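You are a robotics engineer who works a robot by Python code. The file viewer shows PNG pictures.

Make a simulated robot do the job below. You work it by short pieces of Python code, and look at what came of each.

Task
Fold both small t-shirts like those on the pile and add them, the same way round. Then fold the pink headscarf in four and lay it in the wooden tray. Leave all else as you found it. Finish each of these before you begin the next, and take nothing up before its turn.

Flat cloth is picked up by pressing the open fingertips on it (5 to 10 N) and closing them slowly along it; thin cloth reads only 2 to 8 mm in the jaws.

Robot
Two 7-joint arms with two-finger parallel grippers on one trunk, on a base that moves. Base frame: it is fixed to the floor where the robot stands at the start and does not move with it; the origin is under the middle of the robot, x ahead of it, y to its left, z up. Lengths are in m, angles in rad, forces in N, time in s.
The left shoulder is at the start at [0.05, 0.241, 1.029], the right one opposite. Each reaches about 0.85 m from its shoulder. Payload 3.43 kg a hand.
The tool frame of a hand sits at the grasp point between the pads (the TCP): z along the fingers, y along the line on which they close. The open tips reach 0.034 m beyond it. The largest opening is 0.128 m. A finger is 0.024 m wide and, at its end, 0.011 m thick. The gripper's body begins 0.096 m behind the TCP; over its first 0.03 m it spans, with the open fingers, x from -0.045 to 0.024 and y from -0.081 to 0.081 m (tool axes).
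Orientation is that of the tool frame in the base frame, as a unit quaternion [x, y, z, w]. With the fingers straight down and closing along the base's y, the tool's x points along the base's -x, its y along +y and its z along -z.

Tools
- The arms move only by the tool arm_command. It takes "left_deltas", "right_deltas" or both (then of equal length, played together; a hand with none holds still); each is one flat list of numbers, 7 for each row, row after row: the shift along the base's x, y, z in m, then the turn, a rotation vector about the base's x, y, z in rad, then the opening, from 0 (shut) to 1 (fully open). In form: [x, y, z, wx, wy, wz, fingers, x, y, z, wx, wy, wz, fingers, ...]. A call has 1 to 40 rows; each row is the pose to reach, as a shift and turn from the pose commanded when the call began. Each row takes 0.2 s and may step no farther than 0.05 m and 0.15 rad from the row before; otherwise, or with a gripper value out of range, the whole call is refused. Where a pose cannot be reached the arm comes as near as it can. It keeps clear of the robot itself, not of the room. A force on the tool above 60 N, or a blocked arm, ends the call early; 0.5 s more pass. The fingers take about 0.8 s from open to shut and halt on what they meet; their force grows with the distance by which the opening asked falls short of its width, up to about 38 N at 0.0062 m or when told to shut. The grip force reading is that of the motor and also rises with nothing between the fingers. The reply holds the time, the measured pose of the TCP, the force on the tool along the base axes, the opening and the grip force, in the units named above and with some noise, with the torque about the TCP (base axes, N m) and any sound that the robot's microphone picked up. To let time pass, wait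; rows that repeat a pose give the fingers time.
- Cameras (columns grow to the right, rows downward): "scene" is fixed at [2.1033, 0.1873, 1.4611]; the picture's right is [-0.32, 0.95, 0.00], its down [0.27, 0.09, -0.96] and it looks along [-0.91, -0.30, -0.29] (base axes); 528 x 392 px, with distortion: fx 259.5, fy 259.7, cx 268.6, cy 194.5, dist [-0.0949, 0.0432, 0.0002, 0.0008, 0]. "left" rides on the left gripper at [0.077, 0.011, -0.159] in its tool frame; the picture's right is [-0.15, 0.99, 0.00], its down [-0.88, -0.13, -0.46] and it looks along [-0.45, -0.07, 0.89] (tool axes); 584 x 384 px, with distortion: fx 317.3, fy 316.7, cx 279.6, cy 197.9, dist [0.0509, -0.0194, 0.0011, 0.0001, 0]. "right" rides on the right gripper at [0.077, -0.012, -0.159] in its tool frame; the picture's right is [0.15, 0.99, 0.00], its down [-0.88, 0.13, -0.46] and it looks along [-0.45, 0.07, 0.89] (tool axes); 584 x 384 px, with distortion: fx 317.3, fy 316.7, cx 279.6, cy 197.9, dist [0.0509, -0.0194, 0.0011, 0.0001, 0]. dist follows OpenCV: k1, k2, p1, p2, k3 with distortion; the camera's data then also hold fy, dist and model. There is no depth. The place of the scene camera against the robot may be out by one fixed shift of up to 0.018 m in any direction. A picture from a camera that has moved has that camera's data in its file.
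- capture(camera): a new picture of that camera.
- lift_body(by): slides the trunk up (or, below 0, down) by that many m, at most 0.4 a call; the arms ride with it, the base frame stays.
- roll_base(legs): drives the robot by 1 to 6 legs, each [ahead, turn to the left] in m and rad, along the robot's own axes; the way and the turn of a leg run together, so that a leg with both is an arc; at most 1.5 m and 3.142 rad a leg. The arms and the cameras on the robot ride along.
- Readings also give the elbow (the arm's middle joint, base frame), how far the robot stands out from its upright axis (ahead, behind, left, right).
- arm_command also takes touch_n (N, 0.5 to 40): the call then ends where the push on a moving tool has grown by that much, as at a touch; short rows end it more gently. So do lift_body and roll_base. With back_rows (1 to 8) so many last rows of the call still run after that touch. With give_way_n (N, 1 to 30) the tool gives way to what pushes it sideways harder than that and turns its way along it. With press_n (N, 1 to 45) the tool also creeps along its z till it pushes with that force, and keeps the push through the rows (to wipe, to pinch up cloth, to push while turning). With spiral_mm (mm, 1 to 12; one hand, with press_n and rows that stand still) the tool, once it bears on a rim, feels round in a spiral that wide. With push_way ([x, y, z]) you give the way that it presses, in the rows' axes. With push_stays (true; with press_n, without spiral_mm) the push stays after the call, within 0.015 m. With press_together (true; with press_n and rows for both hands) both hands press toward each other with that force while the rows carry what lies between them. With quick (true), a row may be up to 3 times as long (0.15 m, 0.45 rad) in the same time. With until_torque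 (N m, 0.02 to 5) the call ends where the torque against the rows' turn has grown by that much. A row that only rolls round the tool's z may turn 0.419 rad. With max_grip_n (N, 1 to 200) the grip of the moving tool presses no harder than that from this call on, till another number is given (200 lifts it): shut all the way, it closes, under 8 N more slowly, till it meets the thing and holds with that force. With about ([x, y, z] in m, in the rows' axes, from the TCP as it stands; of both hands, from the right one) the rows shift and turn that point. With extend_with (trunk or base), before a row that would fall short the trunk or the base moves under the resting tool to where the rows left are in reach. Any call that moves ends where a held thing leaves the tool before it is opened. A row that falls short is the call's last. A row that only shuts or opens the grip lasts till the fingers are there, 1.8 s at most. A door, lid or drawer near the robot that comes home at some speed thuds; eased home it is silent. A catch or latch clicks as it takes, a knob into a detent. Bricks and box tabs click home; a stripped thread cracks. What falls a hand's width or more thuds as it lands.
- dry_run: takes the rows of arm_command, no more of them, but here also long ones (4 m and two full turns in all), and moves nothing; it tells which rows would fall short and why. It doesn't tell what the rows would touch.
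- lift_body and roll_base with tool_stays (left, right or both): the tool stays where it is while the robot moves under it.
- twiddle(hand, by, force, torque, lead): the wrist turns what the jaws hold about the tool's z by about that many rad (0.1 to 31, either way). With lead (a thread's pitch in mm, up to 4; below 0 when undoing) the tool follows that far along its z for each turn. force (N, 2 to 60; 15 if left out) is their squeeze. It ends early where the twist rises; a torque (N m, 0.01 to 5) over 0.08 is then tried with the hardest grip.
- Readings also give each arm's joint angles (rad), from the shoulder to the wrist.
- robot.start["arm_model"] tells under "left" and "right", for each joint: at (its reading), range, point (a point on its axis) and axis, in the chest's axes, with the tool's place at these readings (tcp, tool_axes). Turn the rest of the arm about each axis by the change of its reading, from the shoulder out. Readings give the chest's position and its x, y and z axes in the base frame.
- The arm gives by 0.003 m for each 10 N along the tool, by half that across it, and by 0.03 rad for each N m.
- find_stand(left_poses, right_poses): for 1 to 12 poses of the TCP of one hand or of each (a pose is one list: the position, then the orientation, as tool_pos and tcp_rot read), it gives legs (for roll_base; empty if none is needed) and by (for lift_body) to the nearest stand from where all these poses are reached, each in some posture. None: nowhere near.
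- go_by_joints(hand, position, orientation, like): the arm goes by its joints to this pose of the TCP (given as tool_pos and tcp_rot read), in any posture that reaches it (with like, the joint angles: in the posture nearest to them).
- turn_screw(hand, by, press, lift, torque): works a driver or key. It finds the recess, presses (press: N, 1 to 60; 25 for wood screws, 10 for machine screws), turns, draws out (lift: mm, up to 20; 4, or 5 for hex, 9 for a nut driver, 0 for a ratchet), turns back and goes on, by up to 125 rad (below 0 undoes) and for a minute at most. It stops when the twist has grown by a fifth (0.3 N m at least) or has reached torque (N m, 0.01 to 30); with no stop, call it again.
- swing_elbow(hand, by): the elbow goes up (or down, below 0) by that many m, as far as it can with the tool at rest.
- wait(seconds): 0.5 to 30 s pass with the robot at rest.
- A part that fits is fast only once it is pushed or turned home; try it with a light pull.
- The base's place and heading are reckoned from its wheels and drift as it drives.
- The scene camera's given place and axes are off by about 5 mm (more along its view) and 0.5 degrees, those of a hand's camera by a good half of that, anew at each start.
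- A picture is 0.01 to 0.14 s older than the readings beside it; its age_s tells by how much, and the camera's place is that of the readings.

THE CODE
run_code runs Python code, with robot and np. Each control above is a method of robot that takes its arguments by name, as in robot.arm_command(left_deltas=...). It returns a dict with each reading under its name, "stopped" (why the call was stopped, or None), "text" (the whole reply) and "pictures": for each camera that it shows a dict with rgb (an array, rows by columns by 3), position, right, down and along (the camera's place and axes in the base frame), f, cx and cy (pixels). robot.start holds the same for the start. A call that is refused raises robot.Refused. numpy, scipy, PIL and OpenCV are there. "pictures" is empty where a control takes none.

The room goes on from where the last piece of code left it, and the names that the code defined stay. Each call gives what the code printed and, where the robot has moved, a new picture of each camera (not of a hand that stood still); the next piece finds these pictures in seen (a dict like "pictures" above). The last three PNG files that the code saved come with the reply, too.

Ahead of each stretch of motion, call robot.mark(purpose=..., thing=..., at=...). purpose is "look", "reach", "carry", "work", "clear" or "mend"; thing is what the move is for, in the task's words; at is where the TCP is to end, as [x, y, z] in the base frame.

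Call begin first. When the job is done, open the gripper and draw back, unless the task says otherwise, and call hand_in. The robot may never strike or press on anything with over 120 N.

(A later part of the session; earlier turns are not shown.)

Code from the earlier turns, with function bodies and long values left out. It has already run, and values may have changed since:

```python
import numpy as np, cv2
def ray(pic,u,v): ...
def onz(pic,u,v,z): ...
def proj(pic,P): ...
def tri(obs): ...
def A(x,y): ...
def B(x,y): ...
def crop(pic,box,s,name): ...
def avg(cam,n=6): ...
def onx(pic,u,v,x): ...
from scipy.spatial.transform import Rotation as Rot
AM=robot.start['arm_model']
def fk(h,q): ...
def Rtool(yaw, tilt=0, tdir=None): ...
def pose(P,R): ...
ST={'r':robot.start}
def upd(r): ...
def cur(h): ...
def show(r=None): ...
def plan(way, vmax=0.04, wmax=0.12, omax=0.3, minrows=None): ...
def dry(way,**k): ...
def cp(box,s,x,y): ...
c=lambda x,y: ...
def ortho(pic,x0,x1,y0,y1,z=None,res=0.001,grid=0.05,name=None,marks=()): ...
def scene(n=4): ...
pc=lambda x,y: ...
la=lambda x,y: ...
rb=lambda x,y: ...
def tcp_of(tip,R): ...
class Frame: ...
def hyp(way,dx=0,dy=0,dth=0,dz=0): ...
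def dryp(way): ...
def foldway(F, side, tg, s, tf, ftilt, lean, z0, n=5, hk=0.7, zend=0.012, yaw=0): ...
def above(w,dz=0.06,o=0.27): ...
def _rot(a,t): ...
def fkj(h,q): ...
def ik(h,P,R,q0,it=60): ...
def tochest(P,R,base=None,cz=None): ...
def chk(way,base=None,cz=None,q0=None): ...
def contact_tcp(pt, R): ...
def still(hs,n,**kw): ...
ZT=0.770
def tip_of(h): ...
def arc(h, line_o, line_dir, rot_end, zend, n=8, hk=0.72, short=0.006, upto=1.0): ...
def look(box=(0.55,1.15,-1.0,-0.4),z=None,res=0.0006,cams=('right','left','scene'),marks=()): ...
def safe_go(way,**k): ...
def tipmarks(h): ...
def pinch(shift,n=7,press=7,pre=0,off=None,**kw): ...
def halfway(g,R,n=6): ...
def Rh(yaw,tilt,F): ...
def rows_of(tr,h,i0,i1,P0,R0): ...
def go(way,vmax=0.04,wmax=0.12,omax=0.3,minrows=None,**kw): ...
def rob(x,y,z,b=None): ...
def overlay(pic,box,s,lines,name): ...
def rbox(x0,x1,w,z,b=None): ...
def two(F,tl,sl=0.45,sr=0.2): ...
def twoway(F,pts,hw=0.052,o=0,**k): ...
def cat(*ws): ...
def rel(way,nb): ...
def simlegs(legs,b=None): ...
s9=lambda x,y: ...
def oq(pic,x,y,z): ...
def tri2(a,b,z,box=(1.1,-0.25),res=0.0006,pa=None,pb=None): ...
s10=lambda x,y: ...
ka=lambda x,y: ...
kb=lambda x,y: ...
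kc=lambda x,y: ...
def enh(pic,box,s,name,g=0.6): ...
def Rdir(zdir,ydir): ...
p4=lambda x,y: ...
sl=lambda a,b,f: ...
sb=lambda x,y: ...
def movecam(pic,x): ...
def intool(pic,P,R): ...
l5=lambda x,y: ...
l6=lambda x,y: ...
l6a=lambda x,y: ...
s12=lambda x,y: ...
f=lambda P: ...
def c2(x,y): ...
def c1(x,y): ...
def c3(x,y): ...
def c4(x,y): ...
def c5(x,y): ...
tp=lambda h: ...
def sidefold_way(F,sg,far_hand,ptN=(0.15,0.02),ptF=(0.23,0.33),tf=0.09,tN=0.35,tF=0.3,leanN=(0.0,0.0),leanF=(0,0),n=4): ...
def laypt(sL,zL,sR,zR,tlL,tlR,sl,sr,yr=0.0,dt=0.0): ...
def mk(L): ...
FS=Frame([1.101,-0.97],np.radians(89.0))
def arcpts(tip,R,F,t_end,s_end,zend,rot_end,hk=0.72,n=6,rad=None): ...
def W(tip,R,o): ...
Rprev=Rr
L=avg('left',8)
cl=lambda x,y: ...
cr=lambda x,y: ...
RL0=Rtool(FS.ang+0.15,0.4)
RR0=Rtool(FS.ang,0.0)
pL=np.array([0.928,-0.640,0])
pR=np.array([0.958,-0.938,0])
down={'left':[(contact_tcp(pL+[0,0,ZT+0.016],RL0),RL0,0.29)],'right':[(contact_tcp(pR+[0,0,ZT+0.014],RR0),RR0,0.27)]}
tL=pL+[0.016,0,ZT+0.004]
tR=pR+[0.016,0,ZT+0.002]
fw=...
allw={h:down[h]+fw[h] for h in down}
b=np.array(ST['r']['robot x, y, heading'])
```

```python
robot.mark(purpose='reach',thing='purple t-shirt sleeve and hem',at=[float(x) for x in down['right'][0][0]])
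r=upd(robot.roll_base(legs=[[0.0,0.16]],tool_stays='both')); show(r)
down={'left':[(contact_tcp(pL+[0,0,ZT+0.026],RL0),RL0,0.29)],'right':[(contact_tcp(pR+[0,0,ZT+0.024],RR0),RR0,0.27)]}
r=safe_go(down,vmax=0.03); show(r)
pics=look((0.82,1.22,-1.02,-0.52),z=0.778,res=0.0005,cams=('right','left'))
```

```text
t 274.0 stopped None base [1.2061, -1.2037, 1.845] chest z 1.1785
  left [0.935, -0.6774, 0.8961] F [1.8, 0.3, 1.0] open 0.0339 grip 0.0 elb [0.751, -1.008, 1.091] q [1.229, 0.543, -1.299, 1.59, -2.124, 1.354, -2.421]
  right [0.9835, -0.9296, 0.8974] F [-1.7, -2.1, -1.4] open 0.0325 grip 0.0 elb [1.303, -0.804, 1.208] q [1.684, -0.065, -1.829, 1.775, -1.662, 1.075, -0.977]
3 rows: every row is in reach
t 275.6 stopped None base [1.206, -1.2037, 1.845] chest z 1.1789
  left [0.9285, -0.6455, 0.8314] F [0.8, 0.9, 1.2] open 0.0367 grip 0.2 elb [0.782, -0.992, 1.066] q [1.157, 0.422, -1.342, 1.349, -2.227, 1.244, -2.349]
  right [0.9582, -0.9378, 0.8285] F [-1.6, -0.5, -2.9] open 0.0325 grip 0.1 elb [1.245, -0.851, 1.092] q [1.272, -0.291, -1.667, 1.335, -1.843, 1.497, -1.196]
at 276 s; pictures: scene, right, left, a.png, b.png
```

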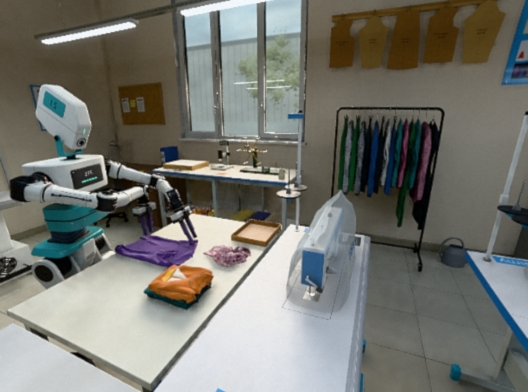

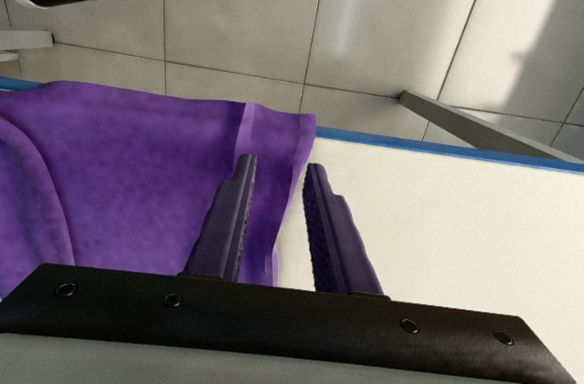

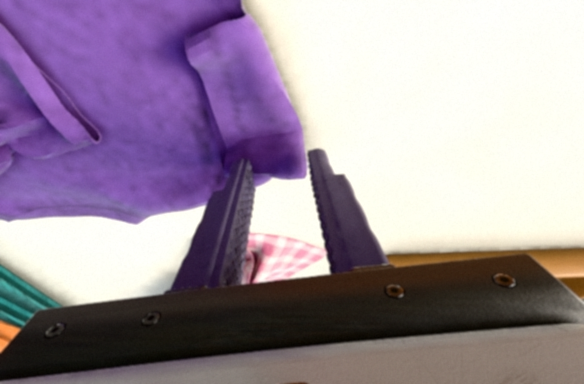

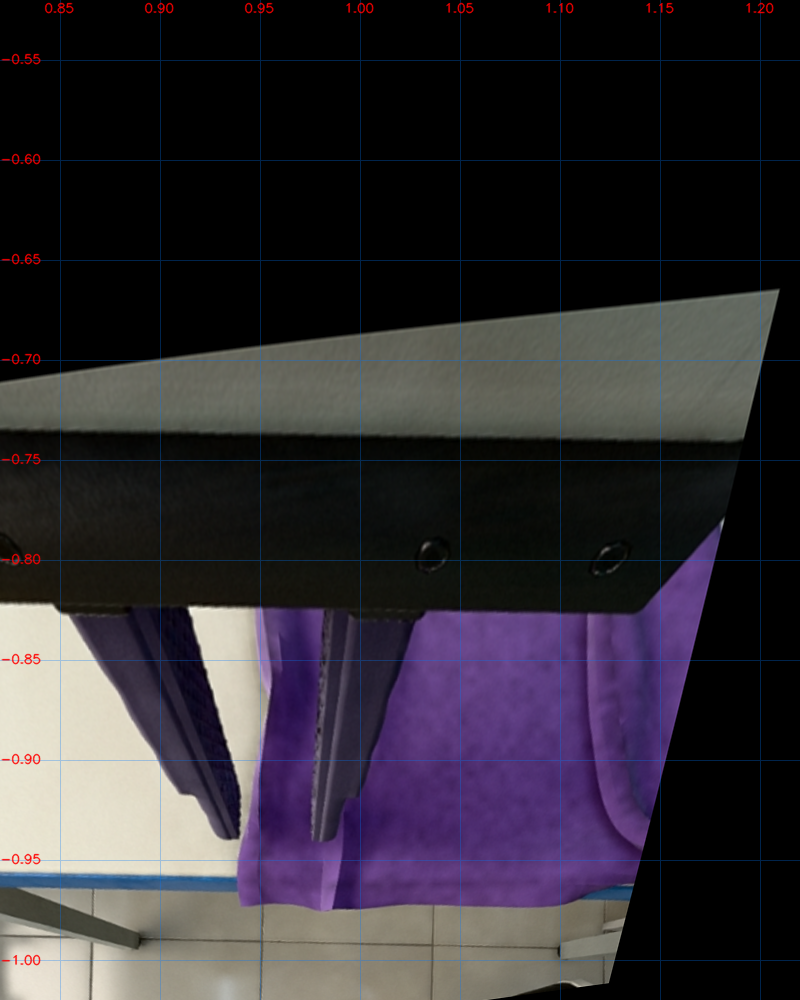

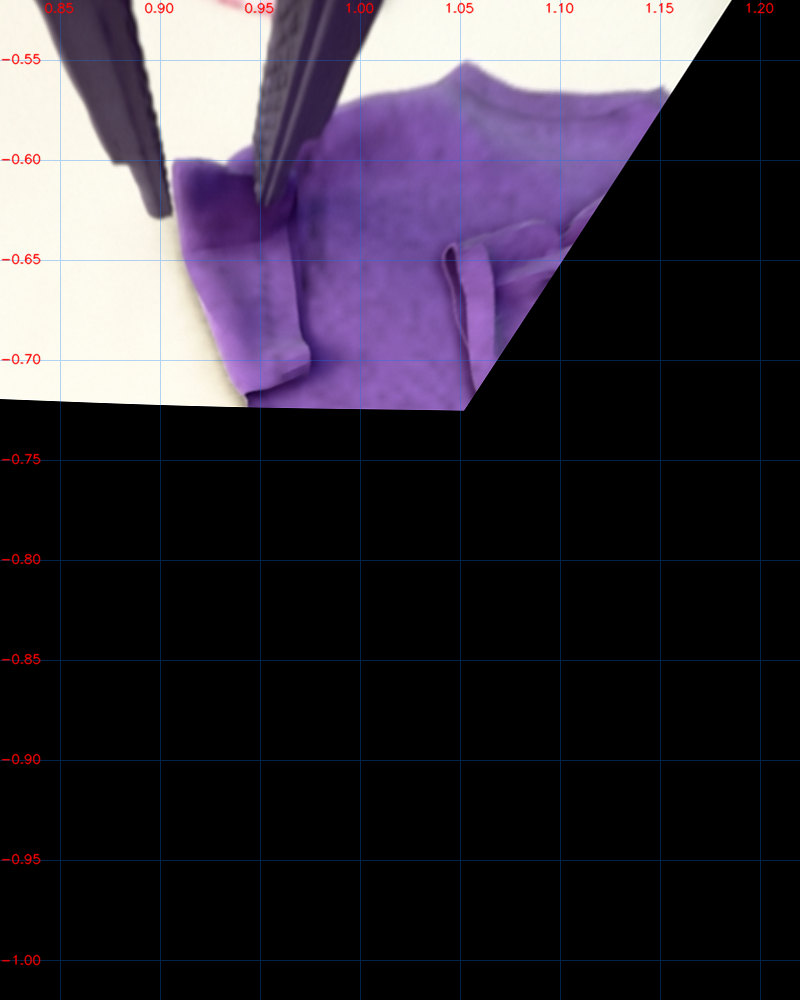

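```python
TL=np.array([np.cos(FS.ang+0.15-np.pi/2),np.sin(FS.ang+0.15-np.pi/2),0])
r=pinch({'left':TL*0.015,'right':FS.T*0.014},pre=5,off={'left':[-0.002,0,-0.012],'right':[-0.002,0,-0.012]}); show(r)
tL=tip_of('left'); tR=tip_of('right'); print(tL,tR,FS.inv(tL),FS.inv(tR))
ok=0.002<r['left_opening']<0.012 and 0.002<r['right_opening']<0.008 if 'left_opening' in r else None
print(ok,[k for k in r if 'left' in k])
L=avg('left',4); Rr=avg('right',4)
enh(L,(130,40,450,280),3,'a.png',0.8); enh(Rr,(130,40,450,280),3,'b.png',0.6)
```

```text
t 279.0 stopped None base [1.2061, -1.2037, 1.845] chest z 1.1788
  left [0.9406, -0.6435, 0.8096] F [-1.4, 1.6, 7.4] open 0.0046 grip 9.0 elb [0.794, -0.989, 1.057] q [1.129, 0.38, -1.367, 1.307, -2.267, 1.204, -2.316]
  right [0.9682, -0.9393, 0.8062] F [-2.7, -1.8, 6.0] open 0.0042 grip 5.2 elb [1.253, -0.848, 1.081] q [1.243, -0.26, -1.71, 1.368, -1.874, 1.452, -1.18]
[ 0.9388 -0.6301  0.7784] [ 0.968  -0.9393  0.7722] [-0.1681  0.337 ] [-0.1336  0.0284]
True ['left_tool_pos', 'left_tcp_rot', 'left_force', 'left_wrist_torque', 'left_opening', 'left_grip_force', 'left_joint angles', 'left_elbow', "left joints allow a turn about the tool's z of", 'trunk travel left (down, up)']
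at 279 s; pictures: scene, right, left, a.png, b.png
```

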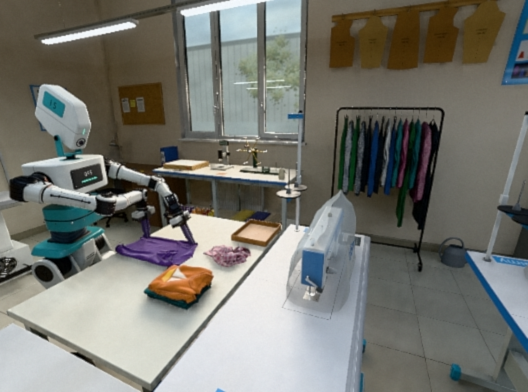

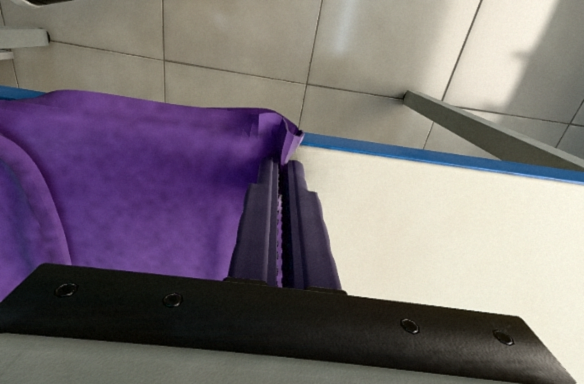

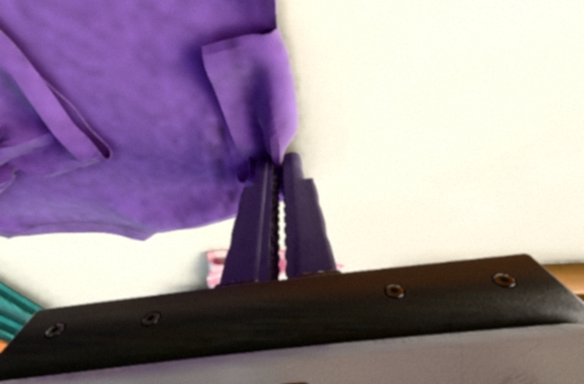

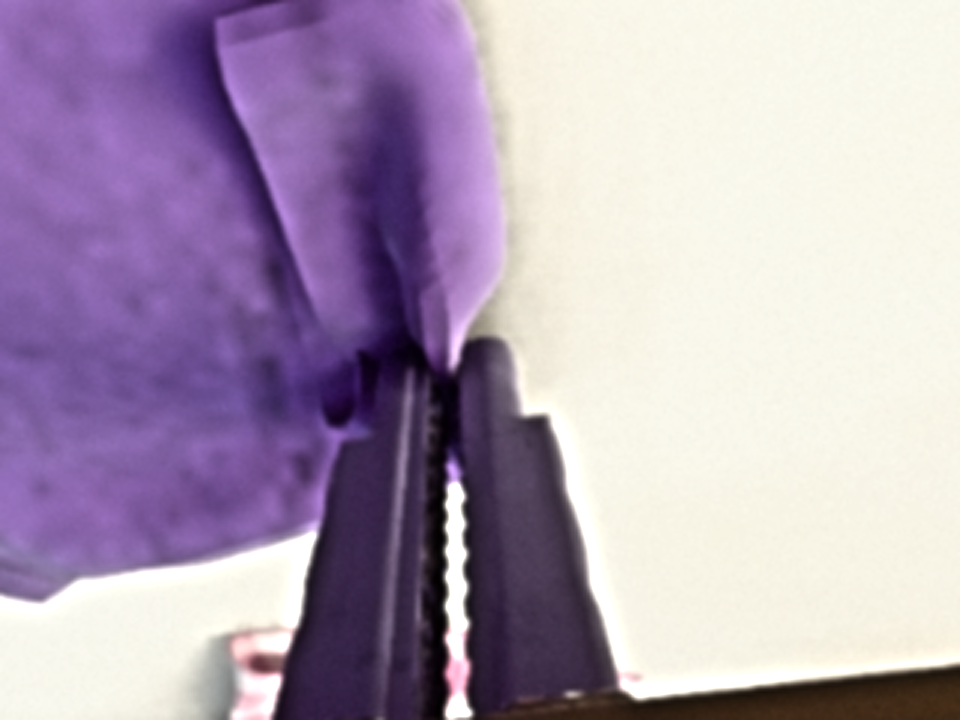

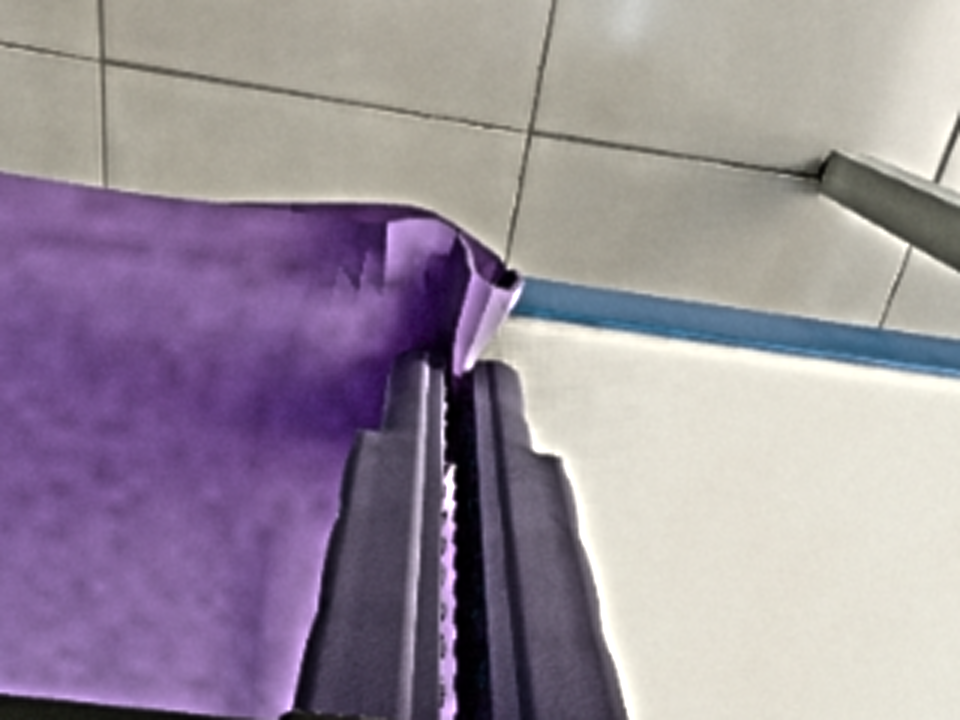

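```python
fw={'left':arcpts(tL,cur('left')[1],FS,-0.018,0.337,ZT+0.032,FS.S*0.2,hk=0.95),'right':arcpts(tR,cur('right')[1],FS,-0.044,0.034,ZT+0.020,FS.S*0.6,hk=1.1)}
robot.mark(purpose='work',thing='purple t-shirt',at=[float(x) for x in fw['left'][-1][0]])
r=safe_go(fw,vmax=0.025); show(r)
pics=look((0.85,1.3,-1.02,-0.5),z=0.78,res=0.0006)
```

```text
10 rows: every row is in reach
t 281.7 stopped None base [1.2061, -1.2037, 1.845] chest z 1.178
  left [1.0982, -0.6467, 0.8284] F [0.9, -0.8, 2.5] open 0.0042 grip 7.5 elb [0.924, -0.931, 1.071] q [1.213, -0.077, -1.527, 1.131, -2.4, 1.449, -2.059]
  right [1.0789, -0.9342, 0.8141] F [-0.6, -1.0, -3.4] open 0.0038 grip 5.5 elb [1.486, -0.816, 1.042] q [1.079, 0.508, -1.766, 2.206, -2.506, 0.979, -0.965]
at 282 s; pictures: scene, right, left, a.png, b.png, c.png
```

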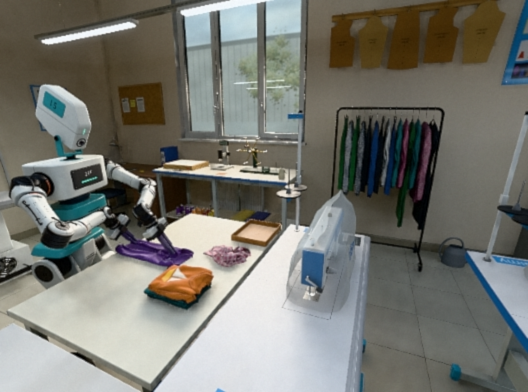

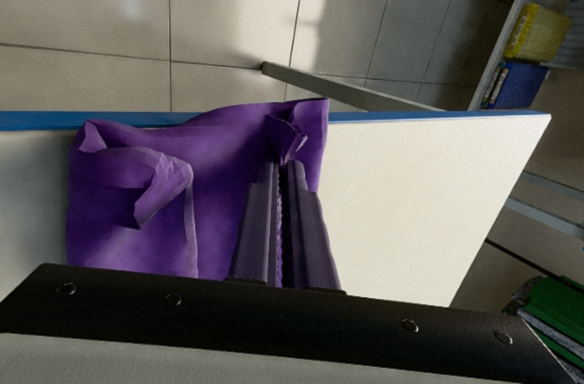

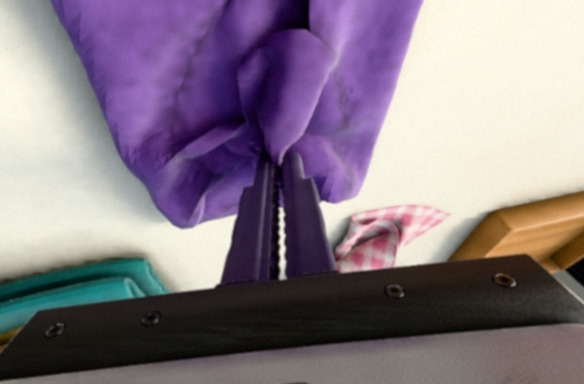

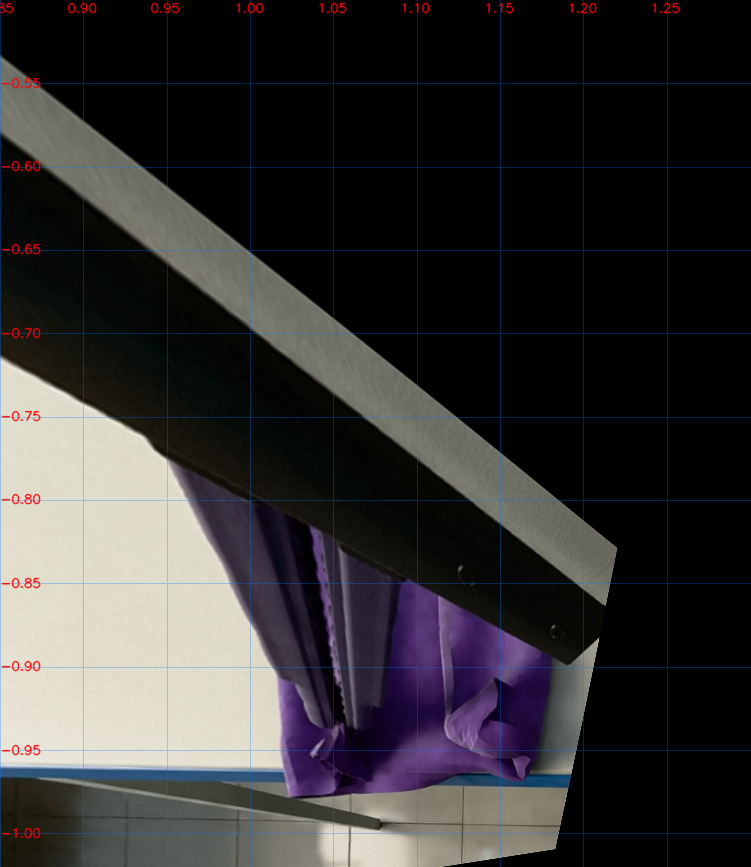

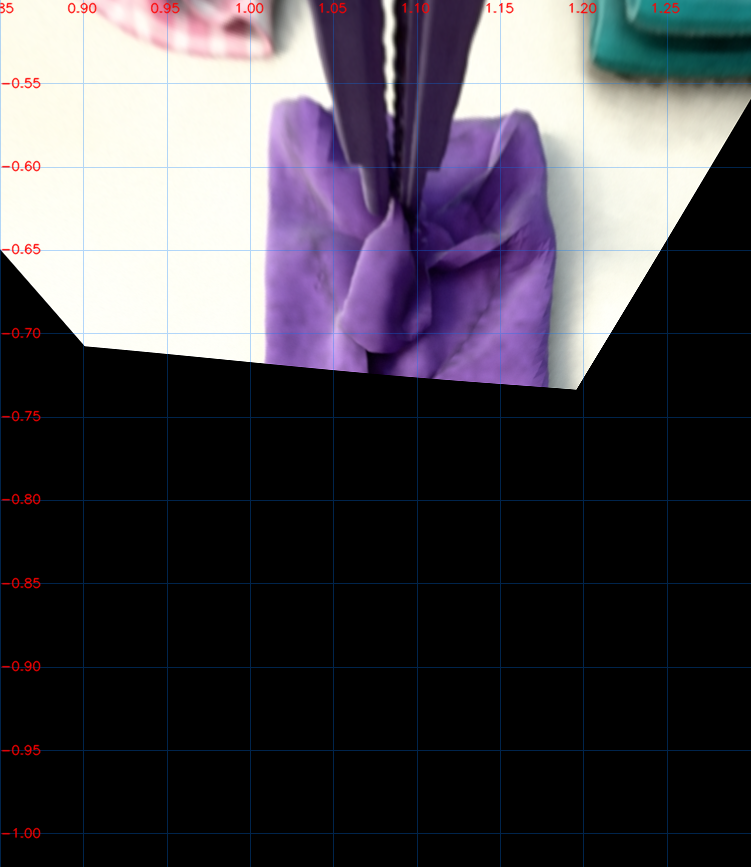

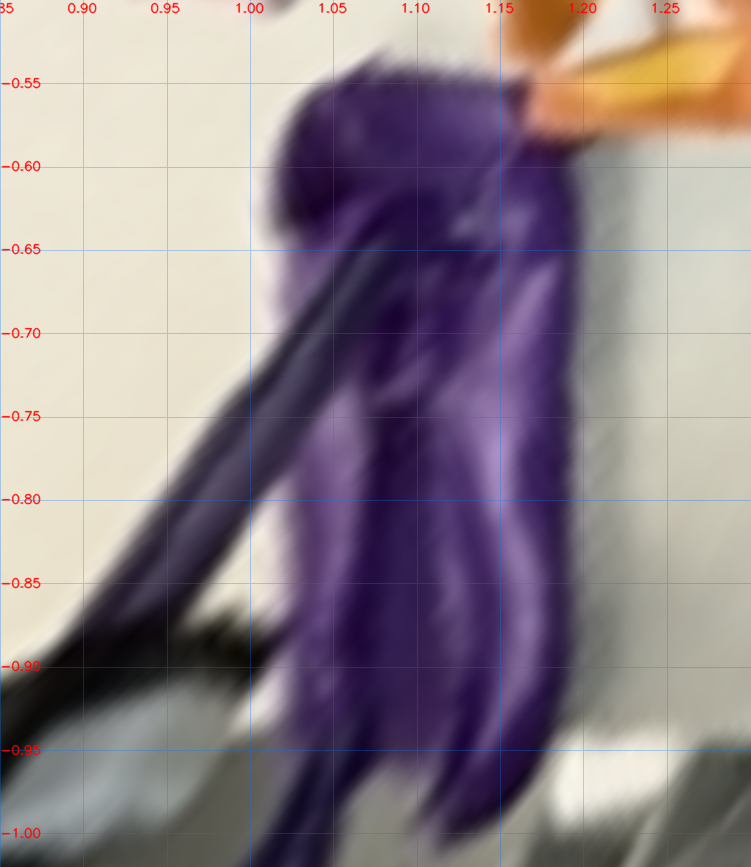

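```python
Rr2=avg('right',8); s=scene(8); L=avg('left',6)
enh(Rr2,(50,80,350,280),3.6,'a.png',0.55)
enh(s,(100,220,210,285),9,'c.png',0.5)
enh(L,(100,0,420,240),3.3,'b.png',0.8)
```

```text
at 282 s; pictures: a.png, c.png, b.png
```

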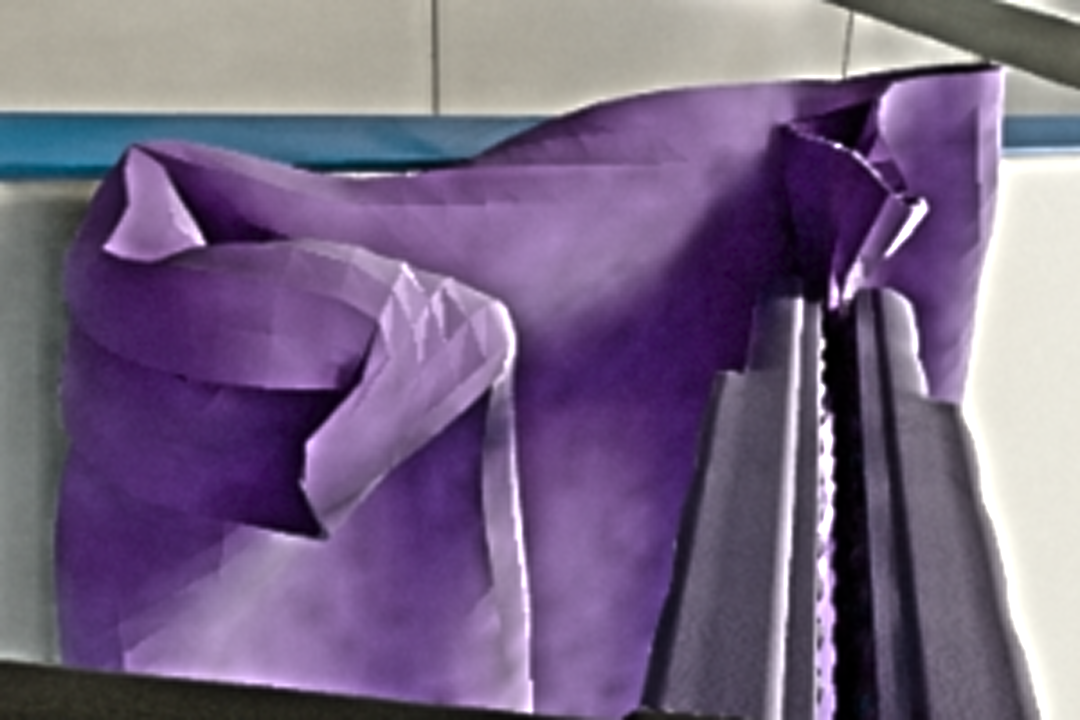

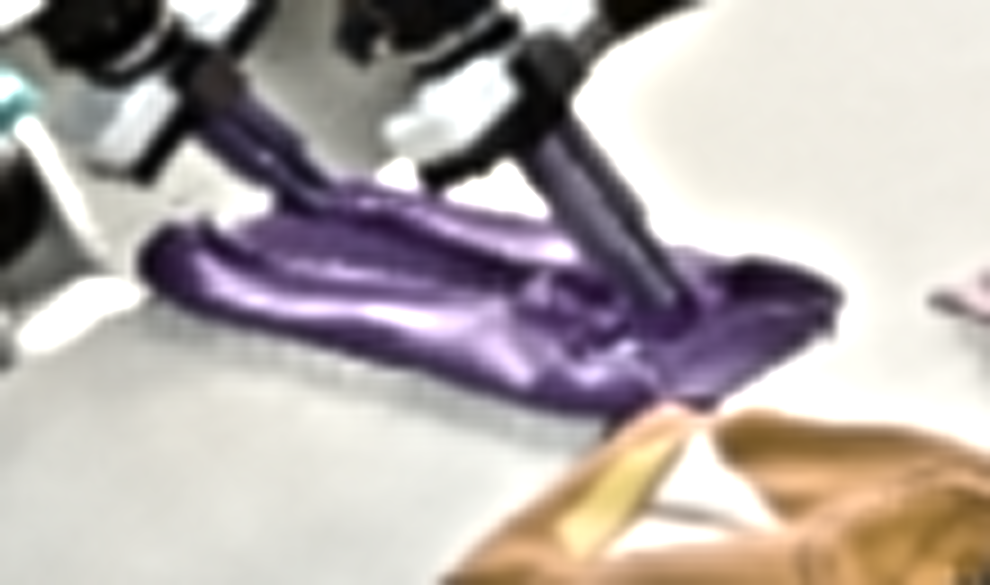

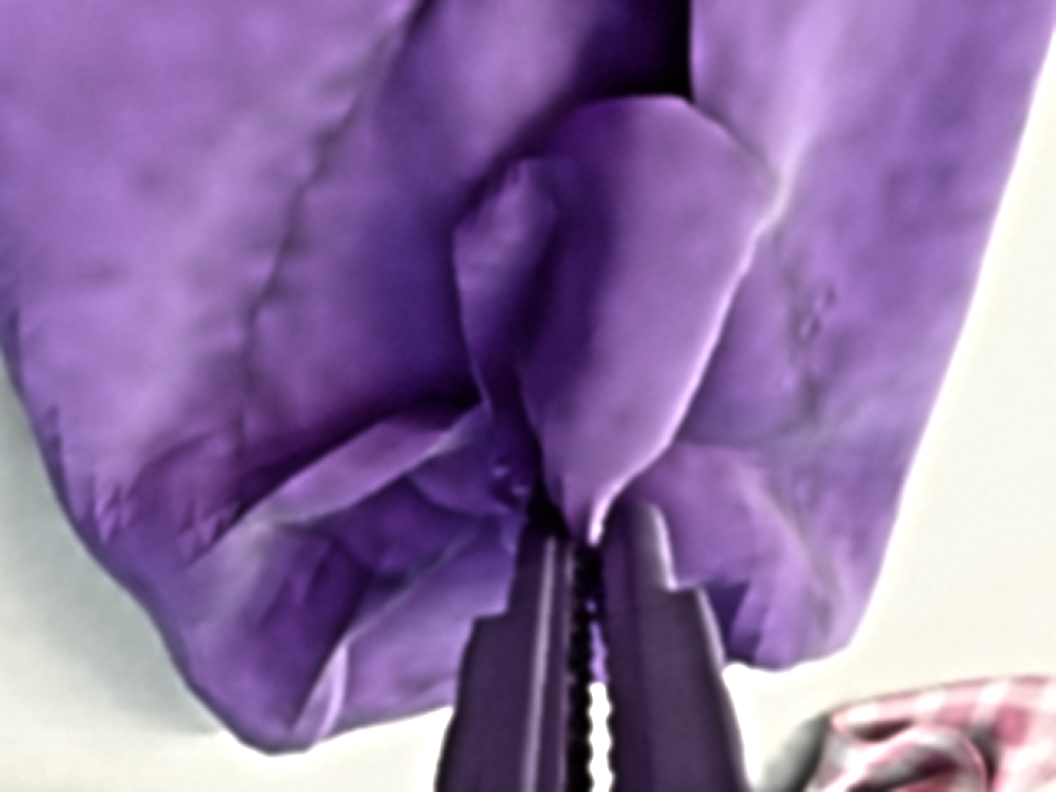

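```python
tR=tip_of('right'); RR=cur('right')[1]
RR1=Rot.from_rotvec(-FS.S*0.1)*RR; RR2=Rot.from_rotvec(-FS.S*0.45)*RR
RR3=Rot.from_rotvec(FS.S*0.1)*Rtool(FS.ang,-0.2); RR4=Rot.from_rotvec(FS.S*0.1)*Rtool(FS.ang,-0.35)
wr=[W(tR+[0.004,0,0.002],RR1,0.14),W(tR+[0.04,0.005,0.012],RR2,0.16),W([1.125,-0.885,0.822],RR3,0.08),W([1.143,-0.878,0.796],RR3,0.06),W([1.140,-0.93,0.796],RR4,0.06),W([1.135,-0.985,0.806],RR4,0.06),W([1.15,-0.97,0.86],RR3,0.2)]
_=chk({'right':wr})
robot.mark(purpose='work',thing='purple t-shirt hem',at=[float(x) for x in wr[-2][0]])
r=safe_go({'right':wr},vmax=[0.02,0.018,0.03,0.02,0.018,0.018,0.035],minrows=[3,0,0,0,0,0,0]); show(r)
Rr2=avg('right',6); s=scene(8)
enh(Rr2,(100,60,500,300),2.8,'a.png',0.55)
enh(s,(100,220,210,285),9,'c.png',0.5)
```

```text
0  r e=0.000 mg=0.33(j4) q=[ 1.1  0.4 -1.8  2.2 -2.4  1.1 -1. ]
1  r e=0.000 mg=0.44(j4) q=[ 1.3  0.3 -1.7  2.1 -2.   1.4 -1. ]
2  r e=0.000 mg=0.61(j4) q=[ 1.4  0.4 -1.6  1.9 -1.6  1.4 -1.4]
3  r e=0.000 mg=0.61(j4) q=[ 1.3  0.5 -1.7  1.9 -1.7  1.3 -1.4]
4  r e=0.000 mg=0.60(j4) q=[ 1.3  0.4 -1.7  1.9 -1.6  1.3 -1.4]
5  r e=0.000 mg=0.46(j4) q=[ 1.3  0.4 -1.7  2.1 -1.6  1.3 -1.2]
6  r e=0.000 mg=0.29(j4) q=[ 1.4  0.4 -1.6  2.2 -1.6  1.4 -1.1]
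17 rows: every row is in reach
t 285.8 stopped None base [1.2061, -1.2037, 1.845] chest z 1.1779
  left [1.0975, -0.6465, 0.8284] F [0.5, 0.4, 0.7] open 0.0042 grip 7.1 elb [0.923, -0.931, 1.071] q [1.213, -0.075, -1.525, 1.133, -2.4, 1.449, -2.061]
  right [1.1536, -0.9638, 0.8929] F [-0.9, -2.1, -0.8] open 0.0259 grip 0.1 elb [1.447, -0.785, 1.114] q [1.351, 0.407, -1.581, 2.225, -1.667, 1.431, -1.054]
at 286 s; pictures: scene, right, a.png, c.png
```

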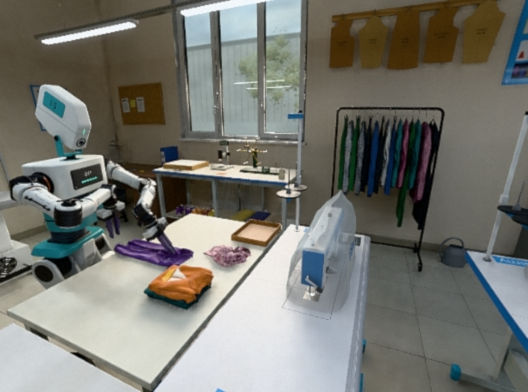

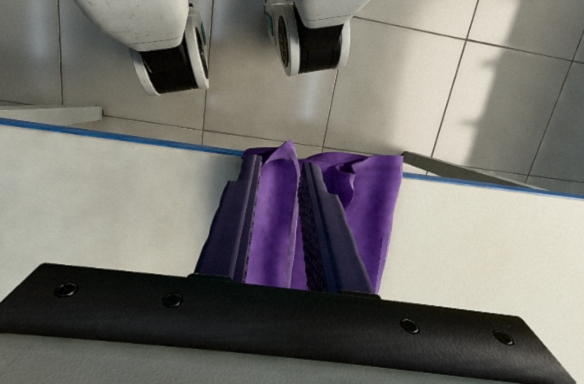

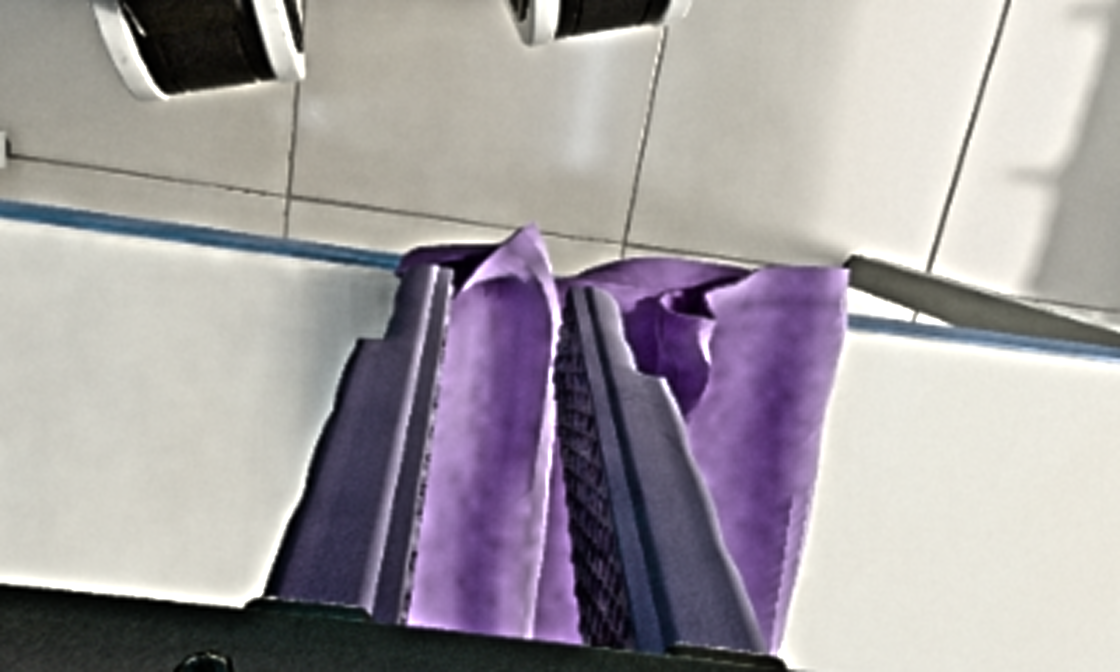

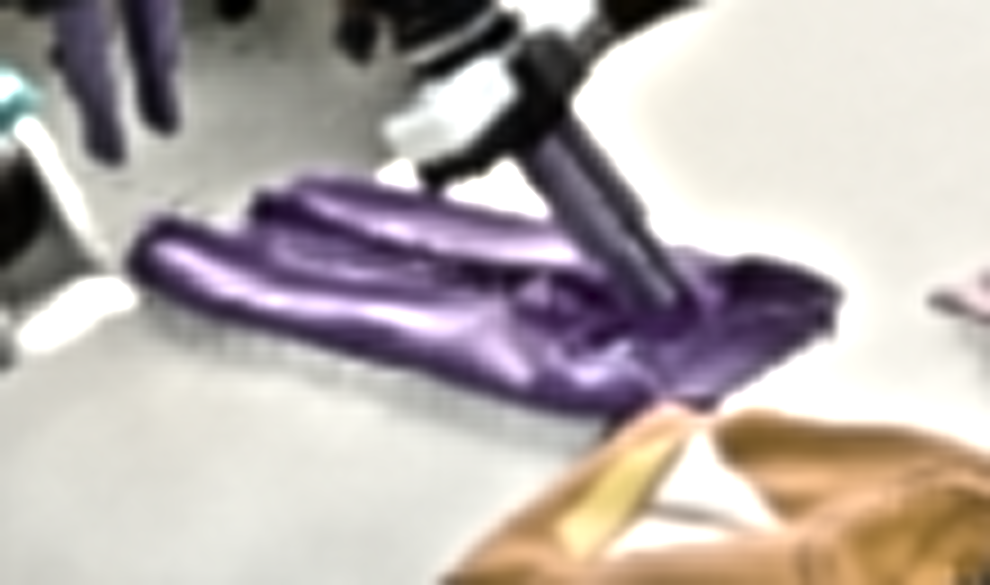

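```python
def ev(way,base=None,cz=None,q0=None):
    qs={h:np.array((q0 or {}).get(h,ST['r'][h+'_joint angles'])) for h in way}; n=len(next(iter(way.values())))
    E=0;M=9;who=None
    for i in range(n):
        for h in way:
            P,R=tochest(way[h][i][0],way[h][i][1],base,cz); q,e,pts=ik(h,P,R,qs[h]); qs[h]=q
            rg=np.array(AM[h]['range']); mg=np.minimum(q-rg[:,0],rg[:,1]-q); m=min(mg.min(),q[3]-0.3)
            E=max(E,e)
            if m<M: M=m; who=(i,h[0],int(mg.argmin())+1)
    return round(E,3),round(M,2),who
FH=Frame([1.097,-0.975],np.radians(90))
def halfway(F,s0,s1,z0,z1,tl1,hw,n=6,hk=0.8,tl0=0.0,sl=0.42,sr=0.2):
    c=(s0+s1)/2; r_=(s0-s1)/2; pts=[]
    for i in range(n+1):
        f=i/n; a=np.pi*f
        pts.append((0,c+r_*np.cos(a),z0+(z1-z0)*f+hk*abs(r_)*np.sin(a),tl0+(tl1-tl0)*f))
    return twoway(F,pts,hw=hw,sl=sl,sr=sr)
hwy=halfway(FH,0.39,0.04,ZT+0.005,ZT+0.035,0.4,0.063,n=4)
Q2={'left':np.array([1.2,0.6,-0.9,1.6,-1.6,1.4,-0.8]),'right':np.array([1.7,0.6,-1.8,1.8,-1.8,1.2,-0.3])}
for y in (-1.2,-1.17):
  for hd in (88,95,101):
    for cz in (1.18,1.10):
        print(y,hd,cz,ev(hwy,[1.205,y,np.radians(hd)],cz,Q2))
```

```text
-1.2 88 1.18 (np.float64(1.641), np.float64(-0.27), (0, 'r', 4))
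-1.2 88 1.1 (np.float64(1.391), np.float64(-0.27), (0, 'r', 2))
-1.2 95 1.18 (np.float64(0.056), np.float64(0.0), (3, 'l', 4))
-1.2 95 1.1 (np.float64(0.2), np.float64(0.0), (3, 'l', 4))
-1.2 101 1.18 (np.float64(0.029), np.float64(0.0), (4, 'l', 4))
-1.2 101 1.1 (np.float64(0.121), np.float64(-0.04), (0, 'l', 4))
-1.17 88 1.18 (np.float64(0.2), np.float64(0.0), (3, 'l', 4))
-1.17 88 1.1 (np.float64(0.463), np.float64(0.0), (3, 'l', 4))
-1.17 95 1.18 (np.float64(0.116), np.float64(0.0), (3, 'l', 4))
-1.17 95 1.1 (np.float64(0.315), np.float64(0.0), (3, 'l', 4))
-1.17 101 1.18 (np.float64(0.065), np.float64(0.0), (3, 'l', 4))
-1.17 101 1.1 (np.float64(0.211), np.float64(0.0), (3, 'l', 4))
at 286 s; pictures: none, as the robot has not moved
```

```python
def halfway2(F,s0,s1,z0,z1,tl1,hw,n=4,hk=0.75,sl0=0.3,sl1=0.6,sr0=0.3,sr1=0.3):
    c=(s0+s1)/2; r_=(s0-s1)/2; Wy={'left':[],'right':[]}
    for i in range(n+1):
        f=i/n; a=np.pi*f
        w=twoway(F,[(0,c+r_*np.cos(a),z0+(z1-z0)*f+hk*abs(r_)*np.sin(a),tl1*f)],hw=hw,sl=sl0+(sl1-sl0)*f,sr=sr0+(sr1-sr0)*f)
        for h in w: Wy[h]+=w[h]
    return Wy
for tl1,sl0,sl1 in ((0.0,0.35,0.35),(0.15,0.35,0.35),(0.0,0.35,0.6)):
  hwy=halfway2(FH,0.39,0.04,ZT+0.005,ZT+0.035,tl1,0.063,sl0=sl0,sl1=sl1)
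  for y,hd,cz in ((-1.204,105.7,1.18),(-1.204,97,1.18),(-1.204,97,1.13),(-1.18,105.7,1.18),(-1.18,97,1.18),(-1.18,90,1.18)):
        print(tl1,sl0,sl1,'|',y,hd,cz,ev({h:hwy[h][:1] for h in hwy},[1.205,y,np.radians(hd)],cz,Q2),ev({h:hwy[h][2:] for h in hwy},[1.205,y,np.radians(hd)],cz,Q2))
```

```text
0.0 0.35 0.35 | -1.204 105.7 1.18 (np.float64(0.052), np.float64(0.1), (0, 'l', 2)) (np.float64(0.0), np.float64(0.15), (2, 'r', 4))
0.0 0.35 0.35 | -1.204 97 1.18 (np.float64(0.013), np.float64(-0.27), (0, 'l', 4)) (np.float64(0.0), np.float64(0.18), (2, 'l', 4))
0.0 0.35 0.35 | -1.204 97 1.13 (np.float64(0.0), np.float64(0.05), (0, 'l', 4)) (np.float64(0.0), np.float64(0.12), (2, 'l', 4))
0.0 0.35 0.35 | -1.18 105.7 1.18 (np.float64(0.027), np.float64(0.1), (0, 'l', 2)) (np.float64(0.0), np.float64(0.1), (2, 'r', 4))
0.0 0.35 0.35 | -1.18 97 1.18 (np.float64(0.0), np.float64(0.3), (0, 'l', 4)) (np.float64(0.0), np.float64(0.1), (2, 'l', 4))
0.0 0.35 0.35 | -1.18 90 1.18 (np.float64(0.0), np.float64(0.2), (0, 'r', 2)) (np.float64(0.0), np.float64(0.01), (2, 'l', 4))
0.15 0.35 0.35 | -1.204 105.7 1.18 (np.float64(0.052), np.float64(0.1), (0, 'l', 2)) (np.float64(0.0), np.float64(0.08), (2, 'r', 4))
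0.15 0.35 0.35 | -1.204 97 1.18 (np.float64(0.013), np.float64(-0.27), (0, 'l', 4)) (np.float64(0.0), np.float64(0.07), (2, 'l', 4))
0.15 0.35 0.35 | -1.204 97 1.13 (np.float64(0.0), np.float64(0.05), (0, 'l', 4)) (np.float64(0.006), np.float64(0.0), (2, 'l', 4))
0.15 0.35 0.35 | -1.18 105.7 1.18 (np.float64(0.027), np.float64(0.1), (0, 'l', 2)) (np.float64(0.0), np.float64(0.04), (2, 'r', 4))
0.15 0.35 0.35 | -1.18 97 1.18 (np.float64(0.0), np.float64(0.3), (0, 'l', 4)) (np.float64(0.004), np.float64(0.0), (2, 'l', 4))
0.15 0.35 0.35 | -1.18 90 1.18 (np.float64(0.0), np.float64(0.2), (0, 'r', 2)) (np.float64(0.068), np.float64(0.0), (1, 'l', 4))
0.0 0.35 0.6 | -1.204 105.7 1.18 (np.float64(0.052), np.float64(0.1), (0, 'l', 2)) (np.float64(0.0), np.float64(0.15), (2, 'r', 4))
0.0 0.35 0.6 | -1.204 97 1.18 (np.float64(0.013), np.float64(-0.27), (0, 'l', 4)) (np.float64(0.0), np.float64(0.26), (2, 'r', 4))
0.0 0.35 0.6 | -1.204 97 1.13 (np.float64(0.0), np.float64(0.05), (0, 'l', 4)) (np.float64(0.0), np.float64(0.19), (2, 'l', 4))
0.0 0.35 0.6 | -1.18 105.7 1.18 (np.float64(0.027), np.float64(0.1), (0, 'l', 2)) (np.float64(0.0), np.float64(0.1), (2, 'r', 4))
0.0 0.35 0.6 | -1.18 97 1.18 (np.float64(0.0), np.float64(0.3), (0, 'l', 4)) (np.float64(0.0), np.float64(0.2), (2, 'l', 4))
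0.0 0.35 0.6 | -1.18 90 1.18 (np.float64(0.0), np.float64(0.2), (0, 'r', 2)) (np.float64(0.0), np.float64(0.12), (2, 'l', 4))
at 286 s; pictures: none, as the robot has not moved
```

```python
tL=tip_of('left'); RL=cur('left')[1]
RL1=Rot.from_rotvec(-FS.S*0.1)*RL; RL2=Rot.from_rotvec(-FS.S*0.5)*RL; RL3=Rot.from_rotvec(-FS.S*0.35)*Rtool(FS.ang+0.6,0.3)
wl=[W(tL+[0.005,0,0.0],RL1,0.14),W(tL+[0.045,0,0.010],RL2,0.18),W([1.08,-0.65,0.88],RL3,0.3)]
robot.mark(purpose='clear',thing='purple t-shirt',at=[float(x) for x in wl[-1][0]])
r=safe_go({'left':wl},vmax=[0.02,0.018,0.035],minrows=[3,0,0]); show(r)
hov=twoway(FH,[(0,0.375,0.875,0.0)],hw=0.065,o=0.35,sl=0.37,sr=0.28)
robot.mark(purpose='reach',thing='purple t-shirt shoulders',at=[float(x) for x in hov['left'][0][0]])
r=upd(robot.roll_base(legs=[[0.024,-0.17]])); show(r)
print(tip_of('left'),tip_of('right'))
RLm,RRm=two(FH,0.0,sl=0.4,sr=0.3); RRm=Rot.from_euler('z',0.6)*RRm; RLm=Rot.from_euler('z',-0.35)*RLm
way={'left':[W([1.04,-0.61,0.885],RLm,0.35)]+hov['left'],'right':[W([1.22,-0.77,0.89],RRm,0.35)]+hov['right']}
_=chk(way); r=dry(way)
```

```text
11 rows: every row is in reach
t 288.3 stopped None base [1.2061, -1.2037, 1.845] chest z 1.1784
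  left [1.0739, -0.6586, 0.9127] F [1.2, 0.8, -0.1] open 0.0381 grip 0.0 elb [0.85, -0.948, 1.078] q [1.215, 0.161, -1.148, 1.29, -2.047, 1.494, -1.798]
  right [1.1533, -0.9637, 0.8928] F [-0.9, -2.2, -0.5] open 0.0259 grip 0.0 elb [1.447, -0.785, 1.114] q [1.349, 0.407, -1.581, 2.22, -1.663, 1.431, -1.059]
t 289.6 stopped None base [1.2031, -1.1763, 1.68] chest z 1.1784
  left [1.1663, -0.6197, 0.9129] F [1.2, 1.0, 1.0] open 0.0381 grip 0.1 elb [0.896, -0.866, 1.079] q [1.216, 0.159, -1.148, 1.285, -2.046, 1.494, -1.801]
  right [1.1914, -0.9351, 0.8926] F [-2.2, -1.2, 0.2] open 0.0259 grip 0.0 elb [1.512, -0.81, 1.114] q [1.349, 0.407, -1.581, 2.222, -1.667, 1.429, -1.052]
[ 1.1736 -0.6126  0.8805] [ 1.187  -0.9413  0.8595]
0  l e=0.000 mg=0.32(j6) q=[ 1.3  0.3 -1.1  0.8 -1.7  1.7 -1.6] r e=0.000 mg=0.58(j6) q=[ 1.4  0.6 -1.4  1.8 -1.5  1.4 -0.9] d=0.256
1  l e=0.000 mg=0.44(j6) q=[ 1.2  0.4 -1.1  1.  -1.7  1.6 -1.1] r e=0.000 mg=0.66(j6) q=[ 1.4  0.3 -1.5  1.1 -1.6  1.3 -0.7] d=0.152
13 rows: every row is in reach
at 290 s; pictures: scene, right, left
```

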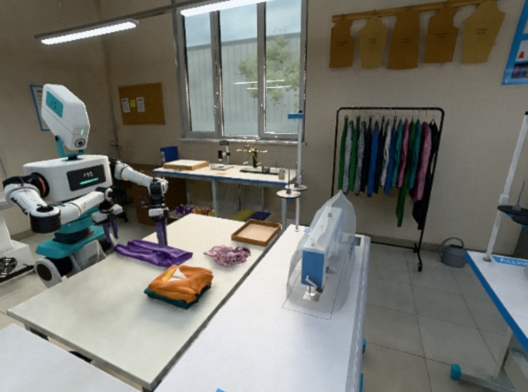

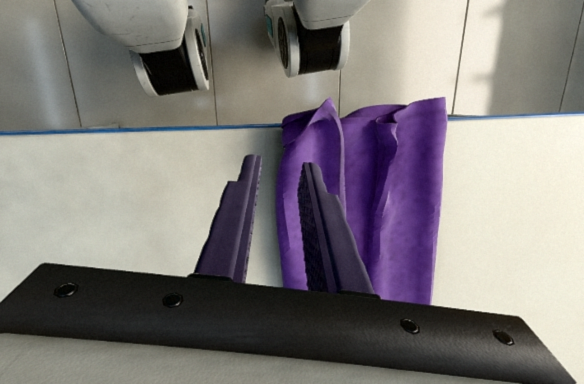

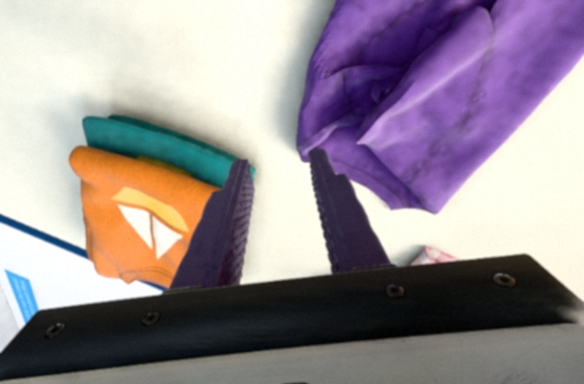

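```python
Rr=avg('right',4); ortho(Rr,0.95,1.3,-1.05,-0.75,z=0.776,res=0.0005,name='c.png')
r=go(way); show(r)
pics=look((0.92,1.32,-0.8,-0.48),z=0.78,res=0.0005,cams=('right','left'))
```

```text
t 292.7 stopped None base [1.2032, -1.1762, 1.68] chest z 1.1776
  left [1.0205, -0.5999, 0.9068] F [-0.5, 1.4, -0.8] open 0.0451 grip 0.0 elb [0.843, -0.883, 1.078] q [1.19, 0.332, -0.915, 0.984, -1.82, 1.623, -1.161]
  right [1.1723, -0.6001, 0.9082] F [-0.6, -1.3, -0.3] open 0.0448 grip 0.0 elb [1.463, -0.798, 1.134] q [1.419, 0.25, -1.435, 1.072, -1.573, 1.367, -0.672]
at 293 s; pictures: scene, right, left, c.png, a.png, b.png
```

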